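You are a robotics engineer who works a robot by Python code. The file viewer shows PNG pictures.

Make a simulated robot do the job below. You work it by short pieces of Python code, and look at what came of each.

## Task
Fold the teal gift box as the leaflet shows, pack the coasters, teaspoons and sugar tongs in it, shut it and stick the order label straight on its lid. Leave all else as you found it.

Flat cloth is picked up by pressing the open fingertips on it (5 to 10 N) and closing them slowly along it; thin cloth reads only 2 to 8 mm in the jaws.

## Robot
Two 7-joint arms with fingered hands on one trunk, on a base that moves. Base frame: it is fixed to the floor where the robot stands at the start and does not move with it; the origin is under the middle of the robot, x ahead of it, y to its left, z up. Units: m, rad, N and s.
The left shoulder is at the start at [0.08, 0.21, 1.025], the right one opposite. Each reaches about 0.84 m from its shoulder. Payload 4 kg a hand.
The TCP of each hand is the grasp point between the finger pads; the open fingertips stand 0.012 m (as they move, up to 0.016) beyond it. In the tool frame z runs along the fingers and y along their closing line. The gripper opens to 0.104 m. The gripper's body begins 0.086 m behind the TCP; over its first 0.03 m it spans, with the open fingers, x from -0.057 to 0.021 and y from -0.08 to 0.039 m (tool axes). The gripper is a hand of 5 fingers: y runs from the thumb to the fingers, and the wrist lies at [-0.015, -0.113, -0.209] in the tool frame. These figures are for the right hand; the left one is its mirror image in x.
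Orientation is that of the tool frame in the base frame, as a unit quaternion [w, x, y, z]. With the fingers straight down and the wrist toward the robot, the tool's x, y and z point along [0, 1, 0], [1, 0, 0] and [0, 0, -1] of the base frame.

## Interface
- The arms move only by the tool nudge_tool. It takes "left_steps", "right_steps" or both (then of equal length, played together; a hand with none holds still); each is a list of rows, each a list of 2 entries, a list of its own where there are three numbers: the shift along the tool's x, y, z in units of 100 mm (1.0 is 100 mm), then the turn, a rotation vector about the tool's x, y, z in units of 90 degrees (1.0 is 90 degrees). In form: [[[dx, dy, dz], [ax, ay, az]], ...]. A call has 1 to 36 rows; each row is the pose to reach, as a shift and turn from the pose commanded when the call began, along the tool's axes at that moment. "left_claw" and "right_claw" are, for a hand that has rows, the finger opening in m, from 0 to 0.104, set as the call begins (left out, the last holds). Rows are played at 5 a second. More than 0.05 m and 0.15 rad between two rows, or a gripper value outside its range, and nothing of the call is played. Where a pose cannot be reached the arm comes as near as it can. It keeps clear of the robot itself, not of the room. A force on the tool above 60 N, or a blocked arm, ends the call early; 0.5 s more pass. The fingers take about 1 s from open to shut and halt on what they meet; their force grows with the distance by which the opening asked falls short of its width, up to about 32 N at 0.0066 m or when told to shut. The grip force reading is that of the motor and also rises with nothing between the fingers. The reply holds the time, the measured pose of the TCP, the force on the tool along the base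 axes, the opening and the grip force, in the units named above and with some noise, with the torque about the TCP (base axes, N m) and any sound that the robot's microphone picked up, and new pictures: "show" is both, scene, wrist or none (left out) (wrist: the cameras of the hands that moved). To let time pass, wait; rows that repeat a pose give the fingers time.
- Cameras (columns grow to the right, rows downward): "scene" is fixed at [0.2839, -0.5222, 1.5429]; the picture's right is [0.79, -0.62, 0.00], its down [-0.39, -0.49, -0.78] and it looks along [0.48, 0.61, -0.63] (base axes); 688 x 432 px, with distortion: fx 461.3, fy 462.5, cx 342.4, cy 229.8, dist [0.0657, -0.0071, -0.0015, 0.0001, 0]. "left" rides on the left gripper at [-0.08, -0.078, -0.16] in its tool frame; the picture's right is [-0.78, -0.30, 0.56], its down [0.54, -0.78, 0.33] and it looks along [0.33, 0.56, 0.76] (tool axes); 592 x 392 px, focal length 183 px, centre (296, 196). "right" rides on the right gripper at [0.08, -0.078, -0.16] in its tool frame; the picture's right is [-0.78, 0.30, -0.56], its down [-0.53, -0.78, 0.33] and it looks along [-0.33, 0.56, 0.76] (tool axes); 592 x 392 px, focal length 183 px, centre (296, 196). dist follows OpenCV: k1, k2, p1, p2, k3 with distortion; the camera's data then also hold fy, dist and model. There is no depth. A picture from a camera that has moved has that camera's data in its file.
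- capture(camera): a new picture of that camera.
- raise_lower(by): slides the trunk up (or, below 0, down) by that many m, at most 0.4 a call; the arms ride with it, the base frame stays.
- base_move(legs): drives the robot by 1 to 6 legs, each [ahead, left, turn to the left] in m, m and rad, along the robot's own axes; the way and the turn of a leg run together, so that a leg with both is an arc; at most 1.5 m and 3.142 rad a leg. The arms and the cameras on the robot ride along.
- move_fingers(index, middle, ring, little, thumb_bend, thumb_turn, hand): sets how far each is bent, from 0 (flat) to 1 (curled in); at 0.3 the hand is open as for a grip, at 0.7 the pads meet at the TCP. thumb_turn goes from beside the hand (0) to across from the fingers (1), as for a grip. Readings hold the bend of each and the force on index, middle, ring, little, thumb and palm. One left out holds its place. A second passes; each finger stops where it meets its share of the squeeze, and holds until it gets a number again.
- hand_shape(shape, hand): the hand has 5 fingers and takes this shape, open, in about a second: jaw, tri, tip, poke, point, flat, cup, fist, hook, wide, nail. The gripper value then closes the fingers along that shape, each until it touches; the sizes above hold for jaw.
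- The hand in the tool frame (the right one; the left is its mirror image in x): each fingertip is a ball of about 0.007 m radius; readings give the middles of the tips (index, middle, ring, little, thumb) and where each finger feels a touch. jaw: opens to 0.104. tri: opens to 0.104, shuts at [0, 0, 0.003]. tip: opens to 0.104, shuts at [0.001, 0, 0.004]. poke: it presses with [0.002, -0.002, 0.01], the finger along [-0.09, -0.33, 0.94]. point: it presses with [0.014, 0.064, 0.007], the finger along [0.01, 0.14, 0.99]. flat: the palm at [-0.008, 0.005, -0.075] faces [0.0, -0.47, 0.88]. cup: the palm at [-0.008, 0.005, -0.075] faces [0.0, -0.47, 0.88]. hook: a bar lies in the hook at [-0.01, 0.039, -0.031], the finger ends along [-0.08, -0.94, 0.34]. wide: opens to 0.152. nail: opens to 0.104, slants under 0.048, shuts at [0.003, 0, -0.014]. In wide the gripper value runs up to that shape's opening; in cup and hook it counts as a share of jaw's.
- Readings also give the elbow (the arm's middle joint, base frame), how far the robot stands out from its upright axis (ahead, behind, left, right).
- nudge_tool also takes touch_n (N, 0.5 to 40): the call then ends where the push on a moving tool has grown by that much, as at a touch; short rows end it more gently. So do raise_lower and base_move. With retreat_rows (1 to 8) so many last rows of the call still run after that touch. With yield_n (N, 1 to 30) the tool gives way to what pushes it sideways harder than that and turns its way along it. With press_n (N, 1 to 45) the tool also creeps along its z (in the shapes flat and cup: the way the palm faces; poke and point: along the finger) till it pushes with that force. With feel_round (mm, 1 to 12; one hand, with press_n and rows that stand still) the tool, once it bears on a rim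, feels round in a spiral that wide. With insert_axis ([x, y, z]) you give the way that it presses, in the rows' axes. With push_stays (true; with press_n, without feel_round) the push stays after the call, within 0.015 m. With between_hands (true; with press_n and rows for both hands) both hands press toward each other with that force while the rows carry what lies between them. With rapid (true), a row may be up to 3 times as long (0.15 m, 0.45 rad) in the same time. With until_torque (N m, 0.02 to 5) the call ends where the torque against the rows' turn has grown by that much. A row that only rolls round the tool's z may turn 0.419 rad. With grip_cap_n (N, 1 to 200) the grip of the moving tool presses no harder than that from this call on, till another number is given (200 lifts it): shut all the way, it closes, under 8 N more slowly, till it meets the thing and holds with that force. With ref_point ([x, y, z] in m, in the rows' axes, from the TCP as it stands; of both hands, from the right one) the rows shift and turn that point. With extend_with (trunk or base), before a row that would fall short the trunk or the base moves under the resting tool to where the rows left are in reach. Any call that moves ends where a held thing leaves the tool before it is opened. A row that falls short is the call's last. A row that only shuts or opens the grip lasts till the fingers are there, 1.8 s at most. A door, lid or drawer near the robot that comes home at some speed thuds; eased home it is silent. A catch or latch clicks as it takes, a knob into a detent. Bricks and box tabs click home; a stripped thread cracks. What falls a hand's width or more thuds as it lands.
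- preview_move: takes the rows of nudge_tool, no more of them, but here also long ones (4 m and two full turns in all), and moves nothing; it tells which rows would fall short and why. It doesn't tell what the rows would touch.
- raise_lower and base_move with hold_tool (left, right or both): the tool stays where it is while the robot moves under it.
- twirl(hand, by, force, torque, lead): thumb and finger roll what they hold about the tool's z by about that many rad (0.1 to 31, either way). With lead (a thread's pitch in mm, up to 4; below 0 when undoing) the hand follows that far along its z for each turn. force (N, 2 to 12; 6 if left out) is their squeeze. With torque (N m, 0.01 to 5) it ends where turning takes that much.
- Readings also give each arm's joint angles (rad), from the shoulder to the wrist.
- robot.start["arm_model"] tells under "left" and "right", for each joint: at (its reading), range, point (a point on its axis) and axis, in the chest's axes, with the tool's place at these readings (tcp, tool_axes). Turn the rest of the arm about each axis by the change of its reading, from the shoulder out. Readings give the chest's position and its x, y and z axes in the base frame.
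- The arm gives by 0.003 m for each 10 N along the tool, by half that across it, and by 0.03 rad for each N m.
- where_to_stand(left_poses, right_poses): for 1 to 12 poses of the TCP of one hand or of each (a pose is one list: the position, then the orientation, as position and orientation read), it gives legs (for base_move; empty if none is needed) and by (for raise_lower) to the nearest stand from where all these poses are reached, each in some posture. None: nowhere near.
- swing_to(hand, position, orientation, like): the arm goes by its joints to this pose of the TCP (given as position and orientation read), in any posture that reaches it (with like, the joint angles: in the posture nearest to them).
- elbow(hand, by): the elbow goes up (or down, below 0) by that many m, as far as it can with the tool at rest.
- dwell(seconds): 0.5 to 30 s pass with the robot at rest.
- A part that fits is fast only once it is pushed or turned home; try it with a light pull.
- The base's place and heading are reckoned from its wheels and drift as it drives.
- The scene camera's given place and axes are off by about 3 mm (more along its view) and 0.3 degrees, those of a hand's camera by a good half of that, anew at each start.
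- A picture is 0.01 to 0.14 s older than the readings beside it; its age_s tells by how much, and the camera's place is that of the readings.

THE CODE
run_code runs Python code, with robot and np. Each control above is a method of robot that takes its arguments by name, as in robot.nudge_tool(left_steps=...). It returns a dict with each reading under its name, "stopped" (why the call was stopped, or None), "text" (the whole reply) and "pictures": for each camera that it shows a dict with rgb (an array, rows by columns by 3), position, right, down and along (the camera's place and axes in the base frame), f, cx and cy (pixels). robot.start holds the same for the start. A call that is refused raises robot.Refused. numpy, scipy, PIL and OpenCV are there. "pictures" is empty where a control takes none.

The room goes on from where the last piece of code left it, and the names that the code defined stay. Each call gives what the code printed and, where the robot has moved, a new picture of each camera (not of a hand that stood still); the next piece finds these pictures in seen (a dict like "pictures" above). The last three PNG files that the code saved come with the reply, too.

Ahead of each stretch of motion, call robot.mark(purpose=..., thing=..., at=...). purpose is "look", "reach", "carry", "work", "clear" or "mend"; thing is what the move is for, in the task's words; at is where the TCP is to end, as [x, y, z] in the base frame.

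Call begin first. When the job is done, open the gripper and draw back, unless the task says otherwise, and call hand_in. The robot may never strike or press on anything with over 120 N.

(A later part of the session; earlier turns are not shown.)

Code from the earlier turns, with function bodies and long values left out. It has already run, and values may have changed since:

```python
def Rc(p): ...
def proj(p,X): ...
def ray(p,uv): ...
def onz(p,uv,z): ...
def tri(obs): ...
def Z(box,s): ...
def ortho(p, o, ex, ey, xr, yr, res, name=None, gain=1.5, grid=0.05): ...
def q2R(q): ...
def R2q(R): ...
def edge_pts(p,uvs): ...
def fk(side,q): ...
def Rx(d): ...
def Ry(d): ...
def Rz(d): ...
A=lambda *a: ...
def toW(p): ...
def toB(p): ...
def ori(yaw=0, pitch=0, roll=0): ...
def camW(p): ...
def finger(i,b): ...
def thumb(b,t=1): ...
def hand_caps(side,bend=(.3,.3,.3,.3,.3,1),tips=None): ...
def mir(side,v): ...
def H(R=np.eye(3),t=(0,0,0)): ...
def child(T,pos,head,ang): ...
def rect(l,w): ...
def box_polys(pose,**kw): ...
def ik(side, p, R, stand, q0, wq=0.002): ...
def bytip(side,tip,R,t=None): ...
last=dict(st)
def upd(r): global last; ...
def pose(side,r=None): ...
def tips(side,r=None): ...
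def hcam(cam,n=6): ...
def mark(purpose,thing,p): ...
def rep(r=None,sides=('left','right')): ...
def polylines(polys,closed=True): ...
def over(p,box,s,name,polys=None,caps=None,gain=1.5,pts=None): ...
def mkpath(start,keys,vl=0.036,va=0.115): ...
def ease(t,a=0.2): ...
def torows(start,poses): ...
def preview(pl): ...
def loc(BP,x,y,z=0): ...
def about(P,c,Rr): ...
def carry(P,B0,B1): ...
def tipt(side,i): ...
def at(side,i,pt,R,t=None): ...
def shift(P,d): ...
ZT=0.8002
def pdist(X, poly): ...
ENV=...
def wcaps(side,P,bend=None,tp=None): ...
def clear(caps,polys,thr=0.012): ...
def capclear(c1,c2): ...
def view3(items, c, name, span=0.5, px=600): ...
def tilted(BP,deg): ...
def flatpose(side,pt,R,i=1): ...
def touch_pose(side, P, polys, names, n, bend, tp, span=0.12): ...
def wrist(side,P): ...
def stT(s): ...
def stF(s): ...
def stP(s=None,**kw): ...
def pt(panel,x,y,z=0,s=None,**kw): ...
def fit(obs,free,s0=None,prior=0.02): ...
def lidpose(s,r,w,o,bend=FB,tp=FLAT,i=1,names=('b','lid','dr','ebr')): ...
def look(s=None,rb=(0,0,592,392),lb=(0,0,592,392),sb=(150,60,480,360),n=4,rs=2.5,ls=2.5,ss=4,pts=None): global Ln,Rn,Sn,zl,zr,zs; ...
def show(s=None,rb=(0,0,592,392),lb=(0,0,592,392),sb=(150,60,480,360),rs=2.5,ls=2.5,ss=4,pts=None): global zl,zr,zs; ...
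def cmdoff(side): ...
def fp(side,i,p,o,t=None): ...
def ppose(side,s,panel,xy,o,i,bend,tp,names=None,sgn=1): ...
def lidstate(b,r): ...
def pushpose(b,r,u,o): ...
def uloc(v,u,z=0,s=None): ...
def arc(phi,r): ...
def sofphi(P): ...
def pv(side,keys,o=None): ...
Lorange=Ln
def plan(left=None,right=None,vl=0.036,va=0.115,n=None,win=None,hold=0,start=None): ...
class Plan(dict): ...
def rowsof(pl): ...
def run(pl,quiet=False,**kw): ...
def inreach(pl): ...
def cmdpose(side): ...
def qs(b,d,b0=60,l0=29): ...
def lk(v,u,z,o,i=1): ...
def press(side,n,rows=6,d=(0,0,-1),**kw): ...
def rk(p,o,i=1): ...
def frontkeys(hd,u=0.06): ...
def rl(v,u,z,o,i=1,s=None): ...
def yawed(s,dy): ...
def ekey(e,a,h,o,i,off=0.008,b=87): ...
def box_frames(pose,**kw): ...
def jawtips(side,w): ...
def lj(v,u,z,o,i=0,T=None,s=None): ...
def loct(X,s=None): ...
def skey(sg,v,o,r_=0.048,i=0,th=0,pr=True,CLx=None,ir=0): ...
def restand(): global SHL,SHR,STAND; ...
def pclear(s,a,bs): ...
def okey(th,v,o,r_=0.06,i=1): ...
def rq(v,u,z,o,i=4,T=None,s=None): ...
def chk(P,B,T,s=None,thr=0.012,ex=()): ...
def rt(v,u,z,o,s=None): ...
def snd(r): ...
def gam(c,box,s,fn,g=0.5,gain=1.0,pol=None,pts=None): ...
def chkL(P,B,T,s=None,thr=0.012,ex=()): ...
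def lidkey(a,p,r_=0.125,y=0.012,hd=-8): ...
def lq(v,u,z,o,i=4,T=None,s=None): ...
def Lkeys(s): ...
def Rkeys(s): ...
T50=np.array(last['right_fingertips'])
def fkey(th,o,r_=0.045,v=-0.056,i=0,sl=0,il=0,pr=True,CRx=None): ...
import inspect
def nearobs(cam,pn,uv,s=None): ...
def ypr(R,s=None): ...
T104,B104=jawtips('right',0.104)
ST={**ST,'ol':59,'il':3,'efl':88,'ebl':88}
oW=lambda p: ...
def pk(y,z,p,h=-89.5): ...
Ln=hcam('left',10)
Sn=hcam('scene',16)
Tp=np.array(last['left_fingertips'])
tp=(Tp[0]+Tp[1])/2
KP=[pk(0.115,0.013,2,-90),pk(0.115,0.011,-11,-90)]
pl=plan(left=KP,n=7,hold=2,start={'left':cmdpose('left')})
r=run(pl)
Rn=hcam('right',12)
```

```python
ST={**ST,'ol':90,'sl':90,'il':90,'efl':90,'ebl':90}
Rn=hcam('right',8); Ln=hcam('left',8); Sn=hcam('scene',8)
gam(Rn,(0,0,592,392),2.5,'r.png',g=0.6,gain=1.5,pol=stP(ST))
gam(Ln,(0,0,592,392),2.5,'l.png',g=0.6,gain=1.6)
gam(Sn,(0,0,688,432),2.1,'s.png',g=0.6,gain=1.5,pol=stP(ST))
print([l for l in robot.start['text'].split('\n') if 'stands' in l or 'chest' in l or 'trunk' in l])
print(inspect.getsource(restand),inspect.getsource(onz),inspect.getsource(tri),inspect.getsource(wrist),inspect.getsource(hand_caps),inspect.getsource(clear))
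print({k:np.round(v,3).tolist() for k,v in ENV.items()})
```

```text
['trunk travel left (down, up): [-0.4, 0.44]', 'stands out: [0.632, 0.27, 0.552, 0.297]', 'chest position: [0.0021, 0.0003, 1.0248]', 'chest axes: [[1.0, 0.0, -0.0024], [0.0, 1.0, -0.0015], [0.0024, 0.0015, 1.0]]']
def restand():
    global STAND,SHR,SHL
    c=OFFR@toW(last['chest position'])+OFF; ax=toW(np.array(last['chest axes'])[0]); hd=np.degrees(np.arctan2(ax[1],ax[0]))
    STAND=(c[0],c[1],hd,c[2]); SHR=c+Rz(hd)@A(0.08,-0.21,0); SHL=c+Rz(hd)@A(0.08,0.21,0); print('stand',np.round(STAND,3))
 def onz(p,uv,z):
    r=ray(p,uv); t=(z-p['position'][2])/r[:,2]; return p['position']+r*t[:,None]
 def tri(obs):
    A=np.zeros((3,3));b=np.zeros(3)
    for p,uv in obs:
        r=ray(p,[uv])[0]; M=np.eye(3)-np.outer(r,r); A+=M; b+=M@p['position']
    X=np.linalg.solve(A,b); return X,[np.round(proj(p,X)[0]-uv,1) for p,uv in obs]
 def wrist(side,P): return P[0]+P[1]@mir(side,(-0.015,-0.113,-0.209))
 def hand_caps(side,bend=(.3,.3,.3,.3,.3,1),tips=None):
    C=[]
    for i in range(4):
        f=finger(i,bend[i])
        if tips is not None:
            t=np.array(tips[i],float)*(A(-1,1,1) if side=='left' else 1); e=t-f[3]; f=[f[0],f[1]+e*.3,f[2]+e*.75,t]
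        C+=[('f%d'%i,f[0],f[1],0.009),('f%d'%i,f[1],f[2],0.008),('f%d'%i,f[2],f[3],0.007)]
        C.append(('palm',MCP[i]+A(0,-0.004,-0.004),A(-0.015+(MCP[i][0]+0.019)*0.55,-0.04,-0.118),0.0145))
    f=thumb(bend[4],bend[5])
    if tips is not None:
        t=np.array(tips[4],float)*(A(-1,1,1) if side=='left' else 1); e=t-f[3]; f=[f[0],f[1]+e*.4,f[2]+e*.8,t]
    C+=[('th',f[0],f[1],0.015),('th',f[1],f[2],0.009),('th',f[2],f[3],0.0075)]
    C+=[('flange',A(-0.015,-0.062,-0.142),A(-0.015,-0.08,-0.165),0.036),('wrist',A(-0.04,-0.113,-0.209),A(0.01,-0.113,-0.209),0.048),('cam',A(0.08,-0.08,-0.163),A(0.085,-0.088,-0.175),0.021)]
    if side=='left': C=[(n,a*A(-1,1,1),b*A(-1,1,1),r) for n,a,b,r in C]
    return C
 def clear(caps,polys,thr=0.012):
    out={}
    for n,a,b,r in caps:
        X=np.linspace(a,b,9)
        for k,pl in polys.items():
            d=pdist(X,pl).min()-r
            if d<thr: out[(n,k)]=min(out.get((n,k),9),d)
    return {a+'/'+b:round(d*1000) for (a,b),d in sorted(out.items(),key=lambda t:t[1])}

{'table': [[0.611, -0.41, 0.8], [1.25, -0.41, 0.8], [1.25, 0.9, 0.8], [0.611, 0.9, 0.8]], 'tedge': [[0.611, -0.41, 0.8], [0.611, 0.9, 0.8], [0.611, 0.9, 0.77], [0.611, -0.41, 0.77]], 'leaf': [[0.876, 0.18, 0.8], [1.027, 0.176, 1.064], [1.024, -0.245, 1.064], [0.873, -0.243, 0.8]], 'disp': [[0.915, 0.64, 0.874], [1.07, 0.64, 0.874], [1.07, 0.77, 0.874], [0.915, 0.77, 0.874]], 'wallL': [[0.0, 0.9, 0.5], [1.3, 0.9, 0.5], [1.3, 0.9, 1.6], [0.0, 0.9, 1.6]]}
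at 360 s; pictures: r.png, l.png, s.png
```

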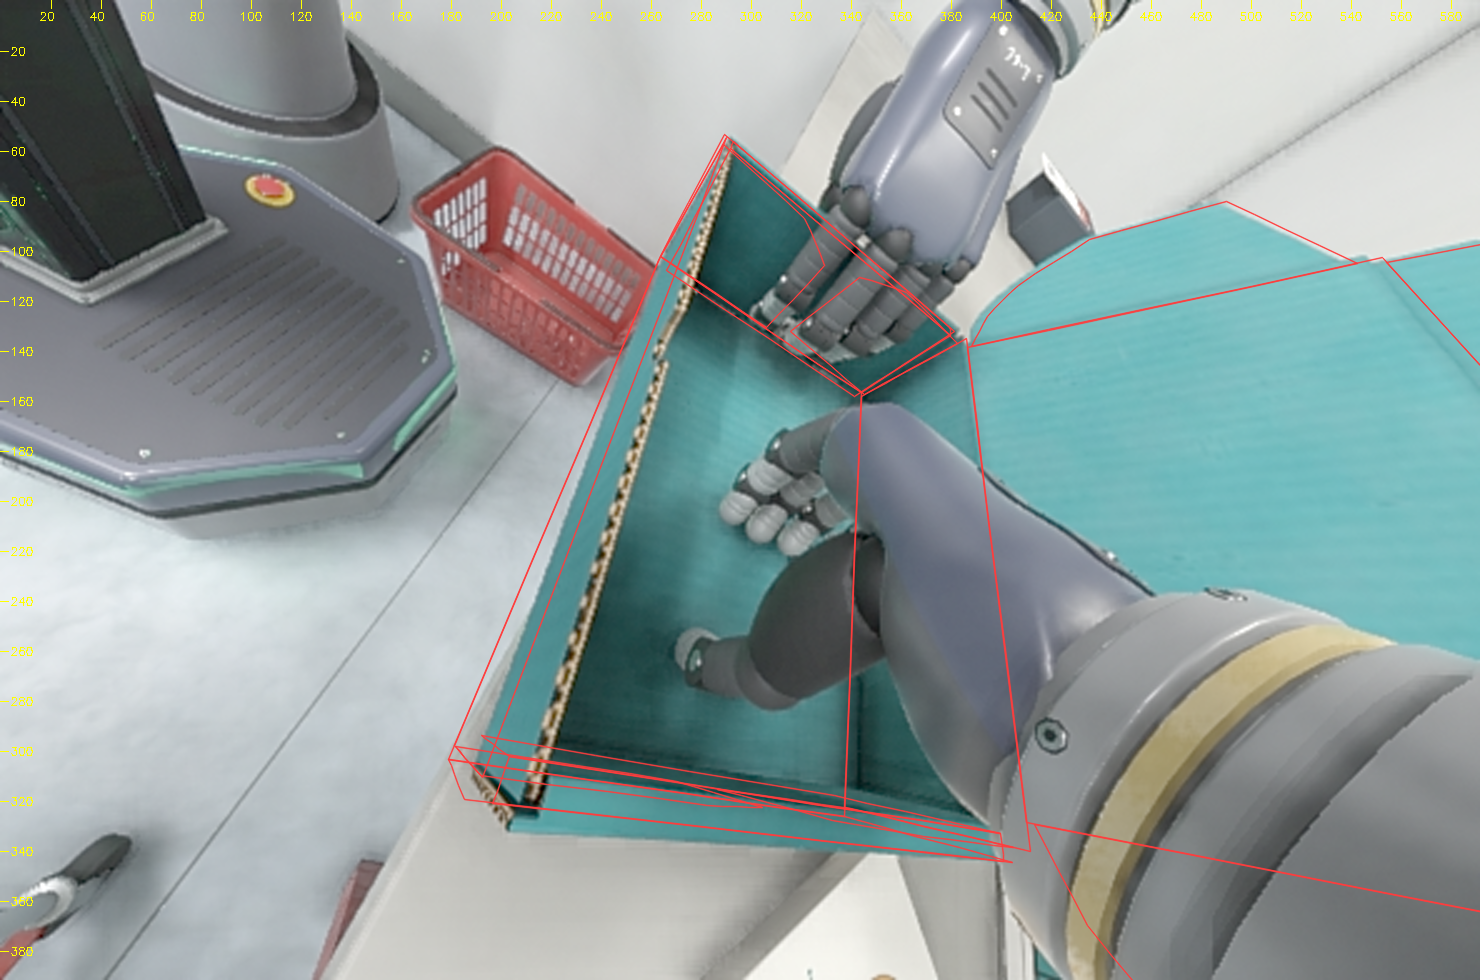

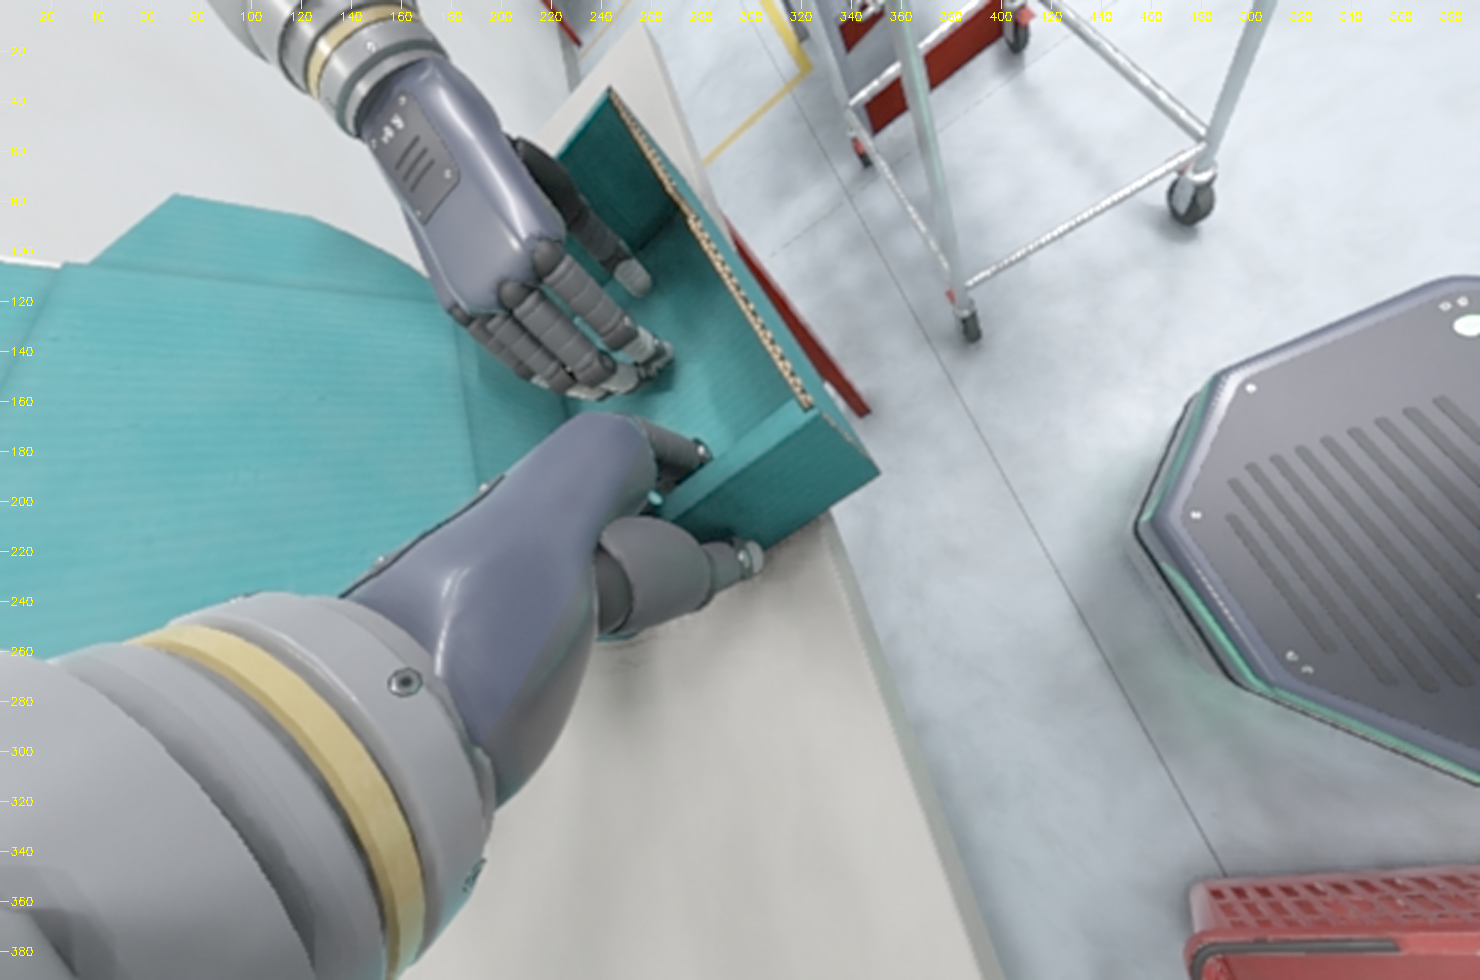

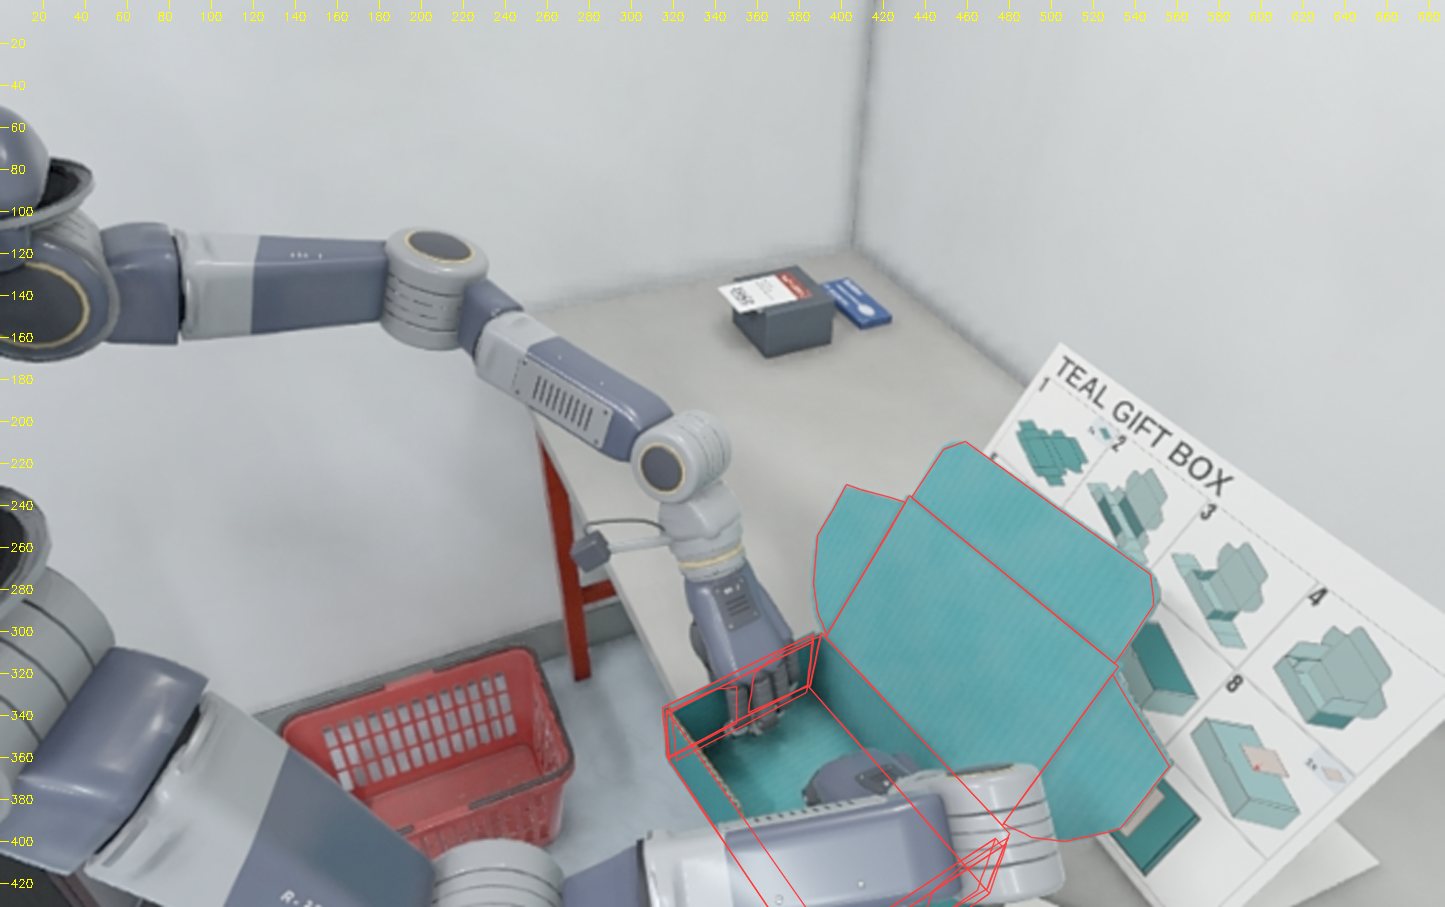

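```python
print('trolley wheels',np.round(onz(Ln,[(388,136),(478,89),(346,66),(407,21)],0.0),2))
# base deck corner seen by both hand cameras
for a,b in [((160,104),(517,261)),((171,142),(479,206))]:
    print(tri([(Rn,A(*a)),(Ln,A(*b))]))
print(tri([(Rn,A(171,142),),(Ln,A(522,267))]),tri([(Rn,A(136,173),),(Ln,A(479,206))]),tri([(Rn,A(58,181),),(Ln,A(500,155))]))
for z in (0.2,0.25,0.3): print(z,np.round(onz(Rn,[(35,112),(82,88),(171,142),(136,173),(160,104)],z),3).tolist())
print('basket',np.round(onz(Rn,[(228,154),(178,122)],0.0),2))
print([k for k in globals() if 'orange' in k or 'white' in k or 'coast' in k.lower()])
for z in (0.81,0.82,0.83,0.84):print(z,np.round(onz(Sn,[(477.5,421)],z),3),np.round(onz(Rn,[(348,341),(360,343),(290,392),(378,392)],z),3).tolist())
gam(Lorange,(0,0,592,392),2.4,'l.png',g=0.6,gain=1.6)
```

```text
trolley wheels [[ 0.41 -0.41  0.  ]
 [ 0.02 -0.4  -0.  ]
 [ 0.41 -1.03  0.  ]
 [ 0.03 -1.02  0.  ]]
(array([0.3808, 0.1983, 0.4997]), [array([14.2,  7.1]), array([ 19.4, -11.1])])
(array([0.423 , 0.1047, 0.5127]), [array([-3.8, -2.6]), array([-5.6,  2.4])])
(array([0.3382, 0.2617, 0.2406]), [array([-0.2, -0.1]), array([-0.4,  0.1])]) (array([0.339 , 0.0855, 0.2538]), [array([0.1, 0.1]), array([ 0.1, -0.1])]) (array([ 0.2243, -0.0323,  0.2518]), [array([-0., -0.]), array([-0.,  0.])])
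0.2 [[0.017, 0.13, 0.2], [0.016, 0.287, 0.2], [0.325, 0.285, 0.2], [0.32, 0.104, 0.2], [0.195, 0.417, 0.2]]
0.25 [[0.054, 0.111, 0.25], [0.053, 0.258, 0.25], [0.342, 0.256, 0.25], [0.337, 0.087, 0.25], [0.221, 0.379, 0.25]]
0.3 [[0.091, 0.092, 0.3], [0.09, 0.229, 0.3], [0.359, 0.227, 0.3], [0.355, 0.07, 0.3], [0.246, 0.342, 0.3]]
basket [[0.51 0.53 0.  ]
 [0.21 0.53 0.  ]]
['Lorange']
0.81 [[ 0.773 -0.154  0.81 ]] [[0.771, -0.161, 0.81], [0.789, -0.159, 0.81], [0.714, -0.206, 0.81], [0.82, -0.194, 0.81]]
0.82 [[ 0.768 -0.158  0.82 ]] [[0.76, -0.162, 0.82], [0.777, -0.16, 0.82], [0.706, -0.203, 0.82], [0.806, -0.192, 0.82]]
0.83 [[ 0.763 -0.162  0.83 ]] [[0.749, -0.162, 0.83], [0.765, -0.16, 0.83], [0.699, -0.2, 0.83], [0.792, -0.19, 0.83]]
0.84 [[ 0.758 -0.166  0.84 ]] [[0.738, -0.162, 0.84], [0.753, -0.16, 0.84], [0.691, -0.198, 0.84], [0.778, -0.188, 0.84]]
at 360 s; pictures: l.png
```

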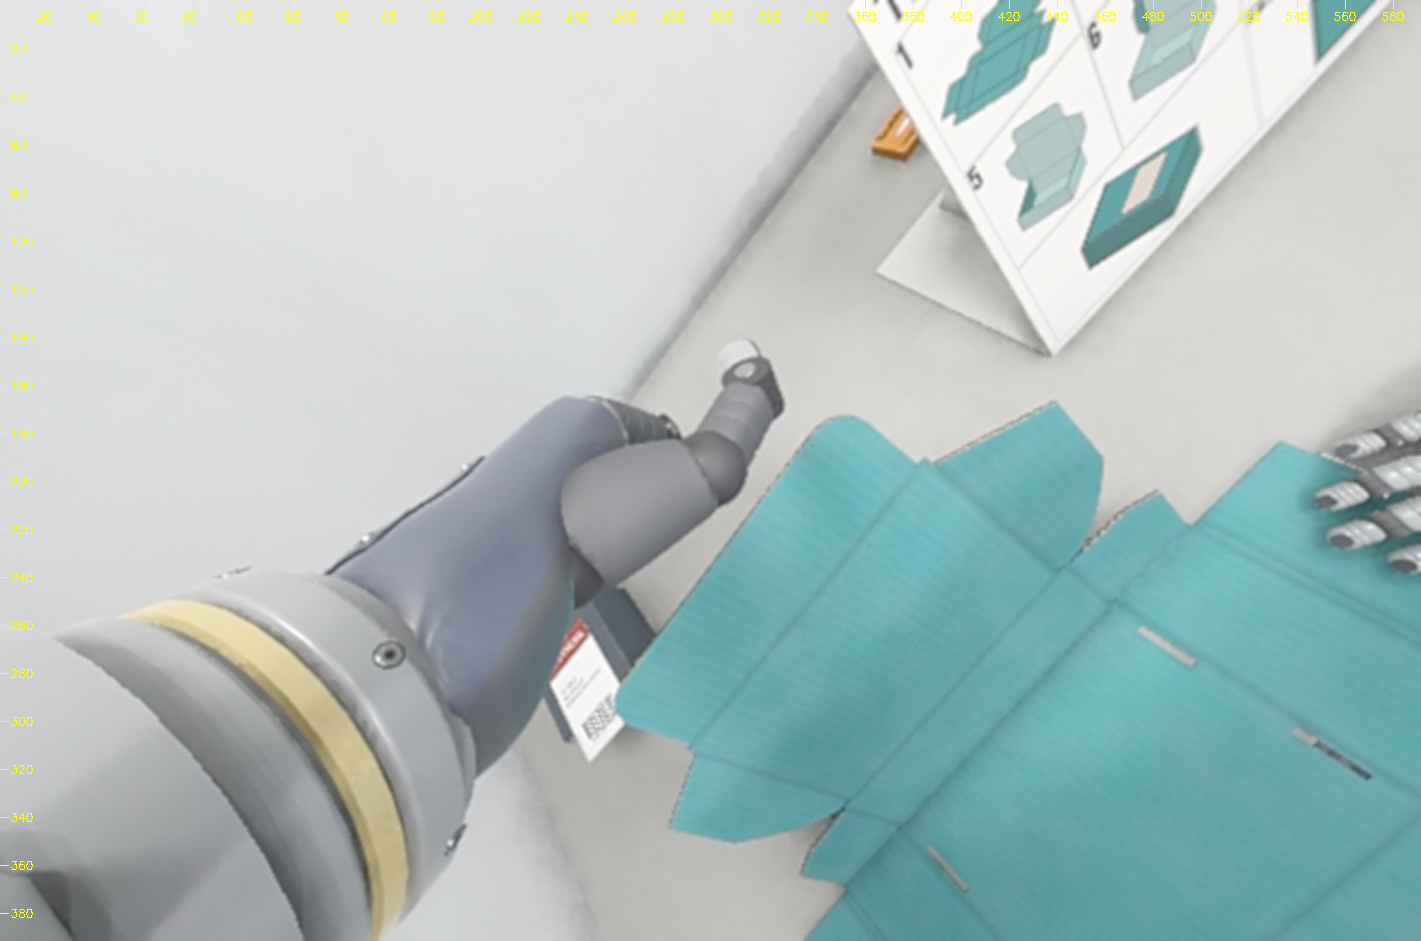

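```python
def mkcam(side,P,like):
    c=dict(like); sg=-1 if side=='left' else 1
    c['position']=P[0]+P[1]@A(0.08*sg,-0.078,-0.16)
    if side=='left': r_,d_,a_=A(-0.78,-0.30,0.56),A(0.54,-0.78,0.33),A(0.33,0.56,0.76)
    else: r_,d_,a_=A(-0.78,0.30,-0.56),A(-0.53,-0.78,0.33),A(-0.33,0.56,0.76)
    for k,v in (('right',r_),('down',d_),('along',a_)): c[k]=P[1]@(v/np.linalg.norm(v))
    return c
c1=mkcam('left',(A(0.6031,0.34,0.851),ori(-72.9,57,0)),Ln); c2=mkcam('left',(A(0.6247,0.1207,0.8771),ori(-77.9,50,0)),Ln); c3=mkcam('left',(A(0.6403,0.0853,0.8574),ori(-78.9,55,0)),Ln)
print(tri([(c1,A(421,108)),(c2,A(421,98)),(c3,A(414,103))]))
for c,uv in ((c1,(421,108)),(c2,(421,98)),(c3,(414,103))):
    d=ray(c,[uv])[0]; print(np.round(c['position']+d*(-0.40-c['position'][1])/d[1],3))
# plan
CL=cmdpose('left'); PL=pose('left'); Tp=np.array(last['left_fingertips'])
SB={**ST,'x':0.715,'y':0.115,'yaw':0.0}
def carryP(P,s0,s1,dz=0):
    Rr=Rz(s1['yaw']-s0['yaw']); return (Rr@(P[0]-A(s0['x'],s0['y'],ZT))+A(s1['x'],s1['y'],ZT+dz),Rr@P[1])
S0={**ST,'yaw':8.8}
PL0=(PL[0]+A(0,0,0.0005),PL[1])
KL=[PL0,carryP(PL0,S0,{**SB,'x':0.685,'y':0.04,'yaw':4},0.001),carryP(PL0,S0,SB,0.0)]
PRl=(A(0.715,-0.225,0.945),ori(50,0,0))
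KR=[rq(0.004,-0.018,0.06,(79,0,1),1,T50),rq(-0.005,-0.035,0.115,(74,0,0),1,T50),PRl]
pl=plan(left=KL,right=KR,win={'left':(0.38,1)},start={'left':CL,'right':cmdpose('right')},vl=0.032)
for P in pl['right']: print(np.round(P[0],3),chk(P,B104,T104,ST,0.02,ex=('floor',)))
print(len(pl['left']),inreach(pl)); print(robot.preview_move(**rowsof(pl))['text'][:300])
```

```text
(array([ 0.4367, -0.2436,  0.9119]), [array([-1.2,  1.7]), array([-6.6,  2.3]), array([ 8.7, -5.2])])
[ 0.423 -0.4    0.923]
[ 0.4   -0.4    0.904]
[ 0.429 -0.4    0.923]
[ 0.666 -0.089  0.808] {'f1/table': -3, 'th/table': -2, 'f0/table': -2, 'f2/table': 0, 'th/ir': 3, 'th/efr': 6, 'th/orr': 10, 'th/sr': 14, 'f3/table': 19}
[ 0.665 -0.089  0.826] {'th/ir': 3, 'th/efr': 6, 'th/orr': 10, 'th/sr': 11, 'f1/table': 15, 'th/table': 16, 'f0/table': 16, 'f2/table': 19}
[ 0.663 -0.09   0.854] {'th/ir': 2, 'th/efr': 5, 'th/sr': 6, 'th/orr': 9}
[ 0.66  -0.094  0.884] {'th/sr': 4, 'th/ir': 4, 'th/orr': 10, 'th/efr': 10}
[ 0.654 -0.103  0.913] {}
[ 0.654 -0.115  0.924] {}
[ 0.659 -0.131  0.932] {}
[ 0.667 -0.151  0.938] {}
[ 0.68  -0.174  0.942] {}
[ 0.697 -0.2    0.944] {}
[ 0.71  -0.219  0.945] {}
[ 0.715 -0.225  0.945] {}
12 True
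every row is in reach
left fingertips at the last pose, as now bent (base frame): [[0.735, 0.045, 0.816], [0.752, 0.041, 0.817], [0.767, 0.038, 0.819], [0.781, 0.03, 0.831], [0.745, 0.062, 0.821]]
right fingertips at the last pose, as now bent (base frame): [[0.657, -0.373, 0.94], [0.667, -0.387, 0.
at 360 s; pictures: scene
```

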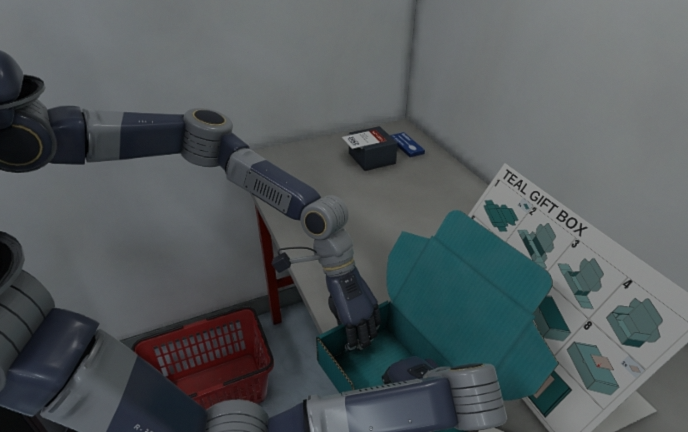

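```python
mark('carry','gift box',KL[-1][0])
r=run(pl,right_claw=0.062); snd(r)
look(SB,rb=(0,0,592,392),rs=2.5,lb=(100,20,460,340),ls=3.8,sb=(250,140,560,432),ss=4.2,n=4)
```

```text
t 363.1 stopped: None []
left p [0.7077 0.2552 0.8228] F [-0.5 -1.5  3.2] ff [13.0, 6.7, 2.8, 0.0, 21.2, 0.0] bend [0.54, 0.56, 0.56, 0.55, 0.7, 1.0] w 0.0149 q [ 0.35  1.24 -1.54  0.83  1.8  -1.15 -1.23]
right p [ 0.7125 -0.2273  0.9446] F [-0.1 -0.5 -0.2] ff [0.1, 0.0, 0.1, 0.0, 0.0, 0.0] bend [0.46, 0.46, 0.46, 0.46, 0.46, 0.99] w 0.0626 q [ 0.7   1.05 -0.27  0.9   0.89 -1.71 -1.17]
["left joints allow a turn about the tool's z of: [0.524, -3.316]", "right joints allow a turn about the tool's z of: [3.316, -0.698]"]
 err left [-0.6  1.2 -1.4] mm [-0.5  0.5  0.4] rows 12
 err right [-2.5 -2.3 -0.4] mm [ 0.4 -0.2 -0.8] rows 12
sounds: []
at 363 s; pictures: scene, right, left, r.png, l.png, s.png
```

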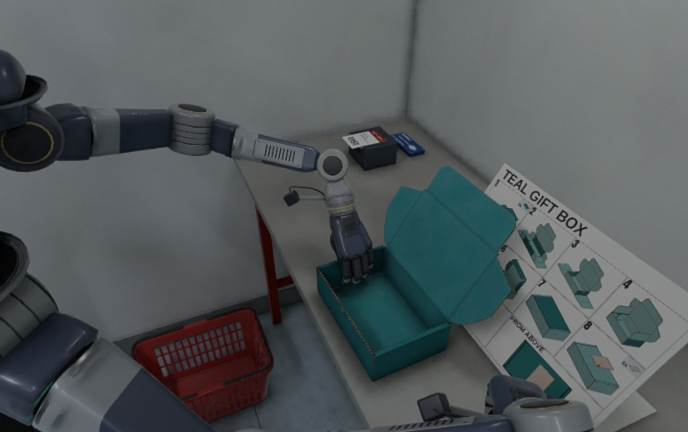

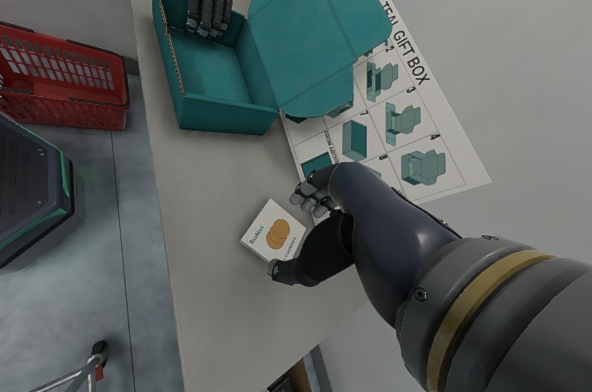

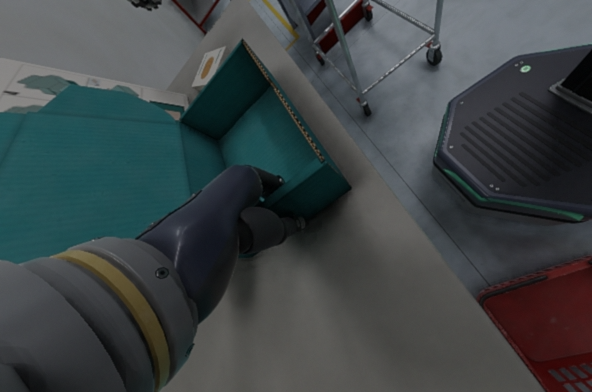

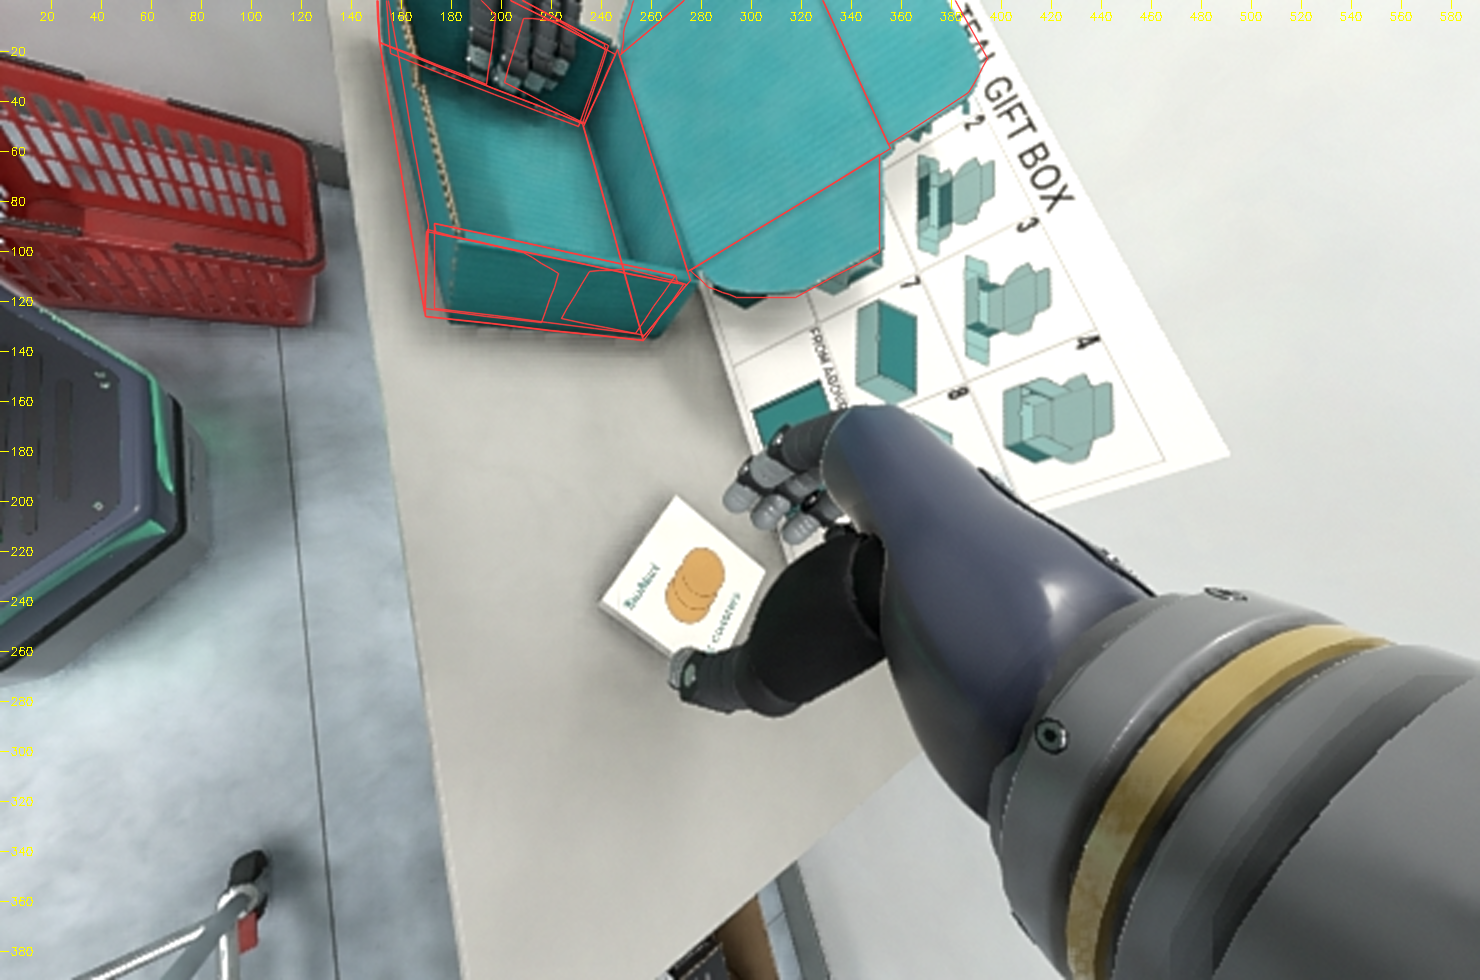

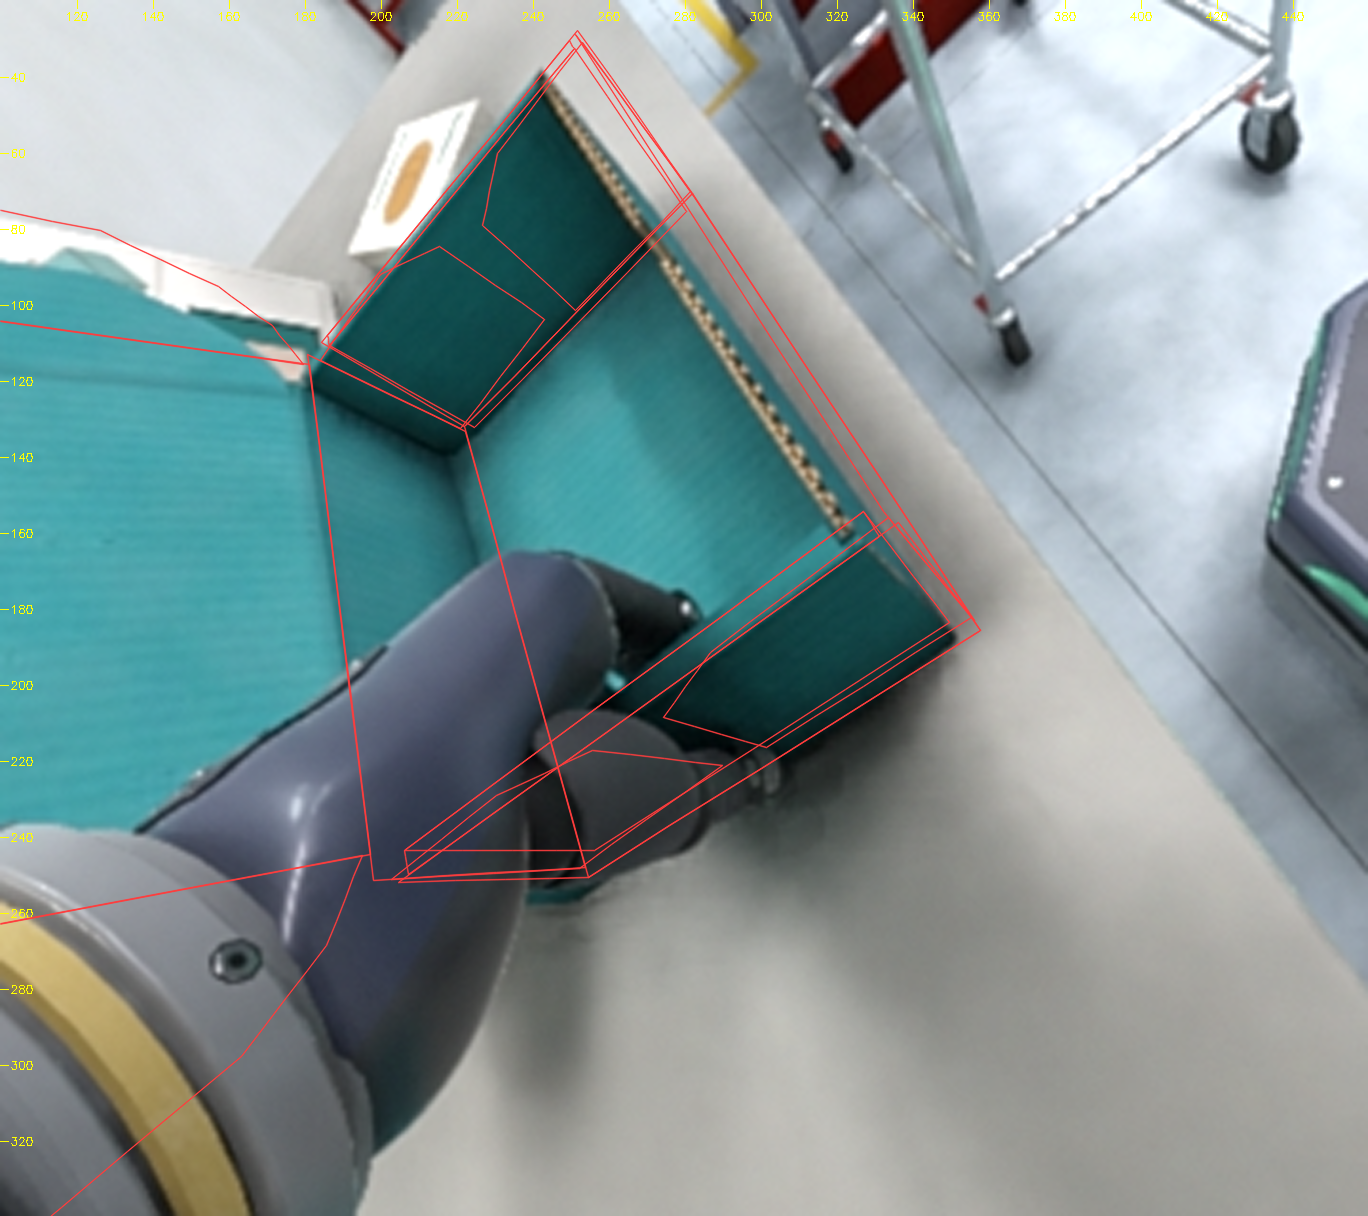

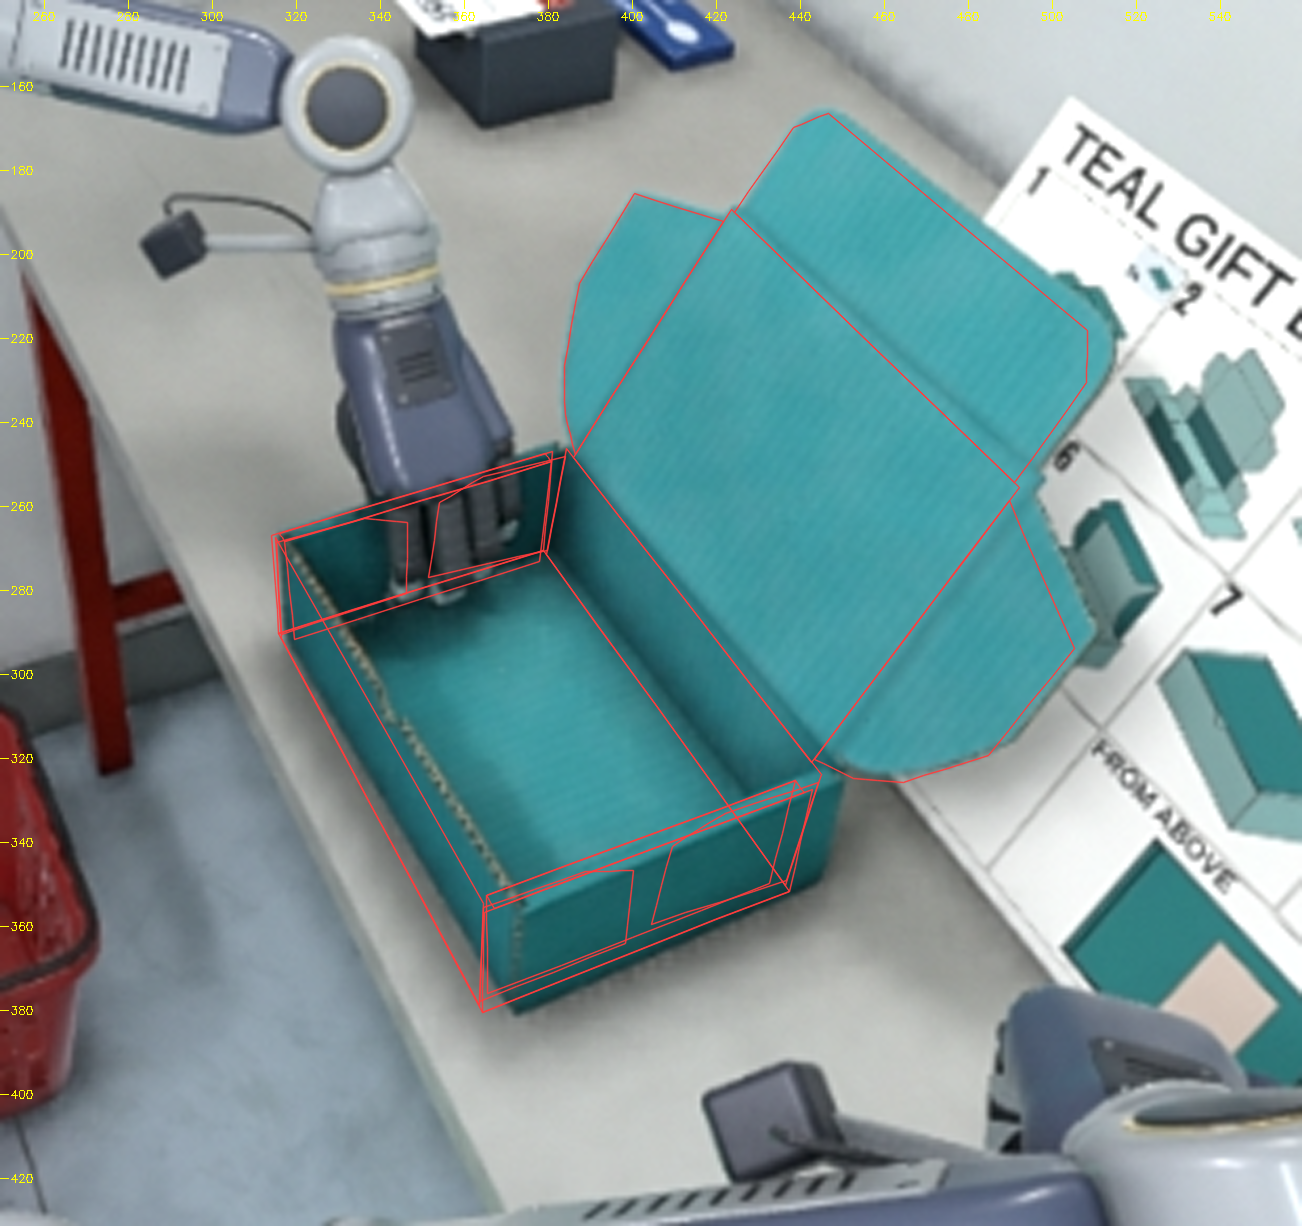

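```python
obs=[nearobs(Sn,'floor',(372,380),SB),nearobs(Sn,'floor',(444.5,348.5),SB),nearobs(Sn,'orr',(372.5,355.5),SB),nearobs(Sn,'orr',(449.5,325),SB),nearobs(Sn,'lid',(425.5,188.5),SB),nearobs(Sn,'lid',(497,253),SB),nearobs(Sn,'dl',(401.5,185),SB),nearobs(Sn,'floor',(316.5,290),SB),nearobs(Rn,'floor',(179.5,128),SB),nearobs(Rn,'floor',(264,134),SB),nearobs(Rn,'orr',(181,95),SB),nearobs(Rn,'lid',(357,58),SB)]
ST=fit(obs,['x','y','yaw','lid'],SB)
Rn=hcam('right',12); Ln=hcam('left',12)
gam(Rn,(225,185,325,285),12,'r.png',g=0.9,gain=1.3); gam(Ln,(175,30,245,100),16,'l.png',g=0.9,gain=1.3)
```

```text
{'x': 0.7244, 'y': 0.1146, 'yaw': 1.7, 'lid': -24.4}
res [1.1 1.9 0.3 1.2 1.  1.1 0.8 2.4 0.6 2.5 1.4 2.5]
at 363 s; pictures: r.png, l.png
```

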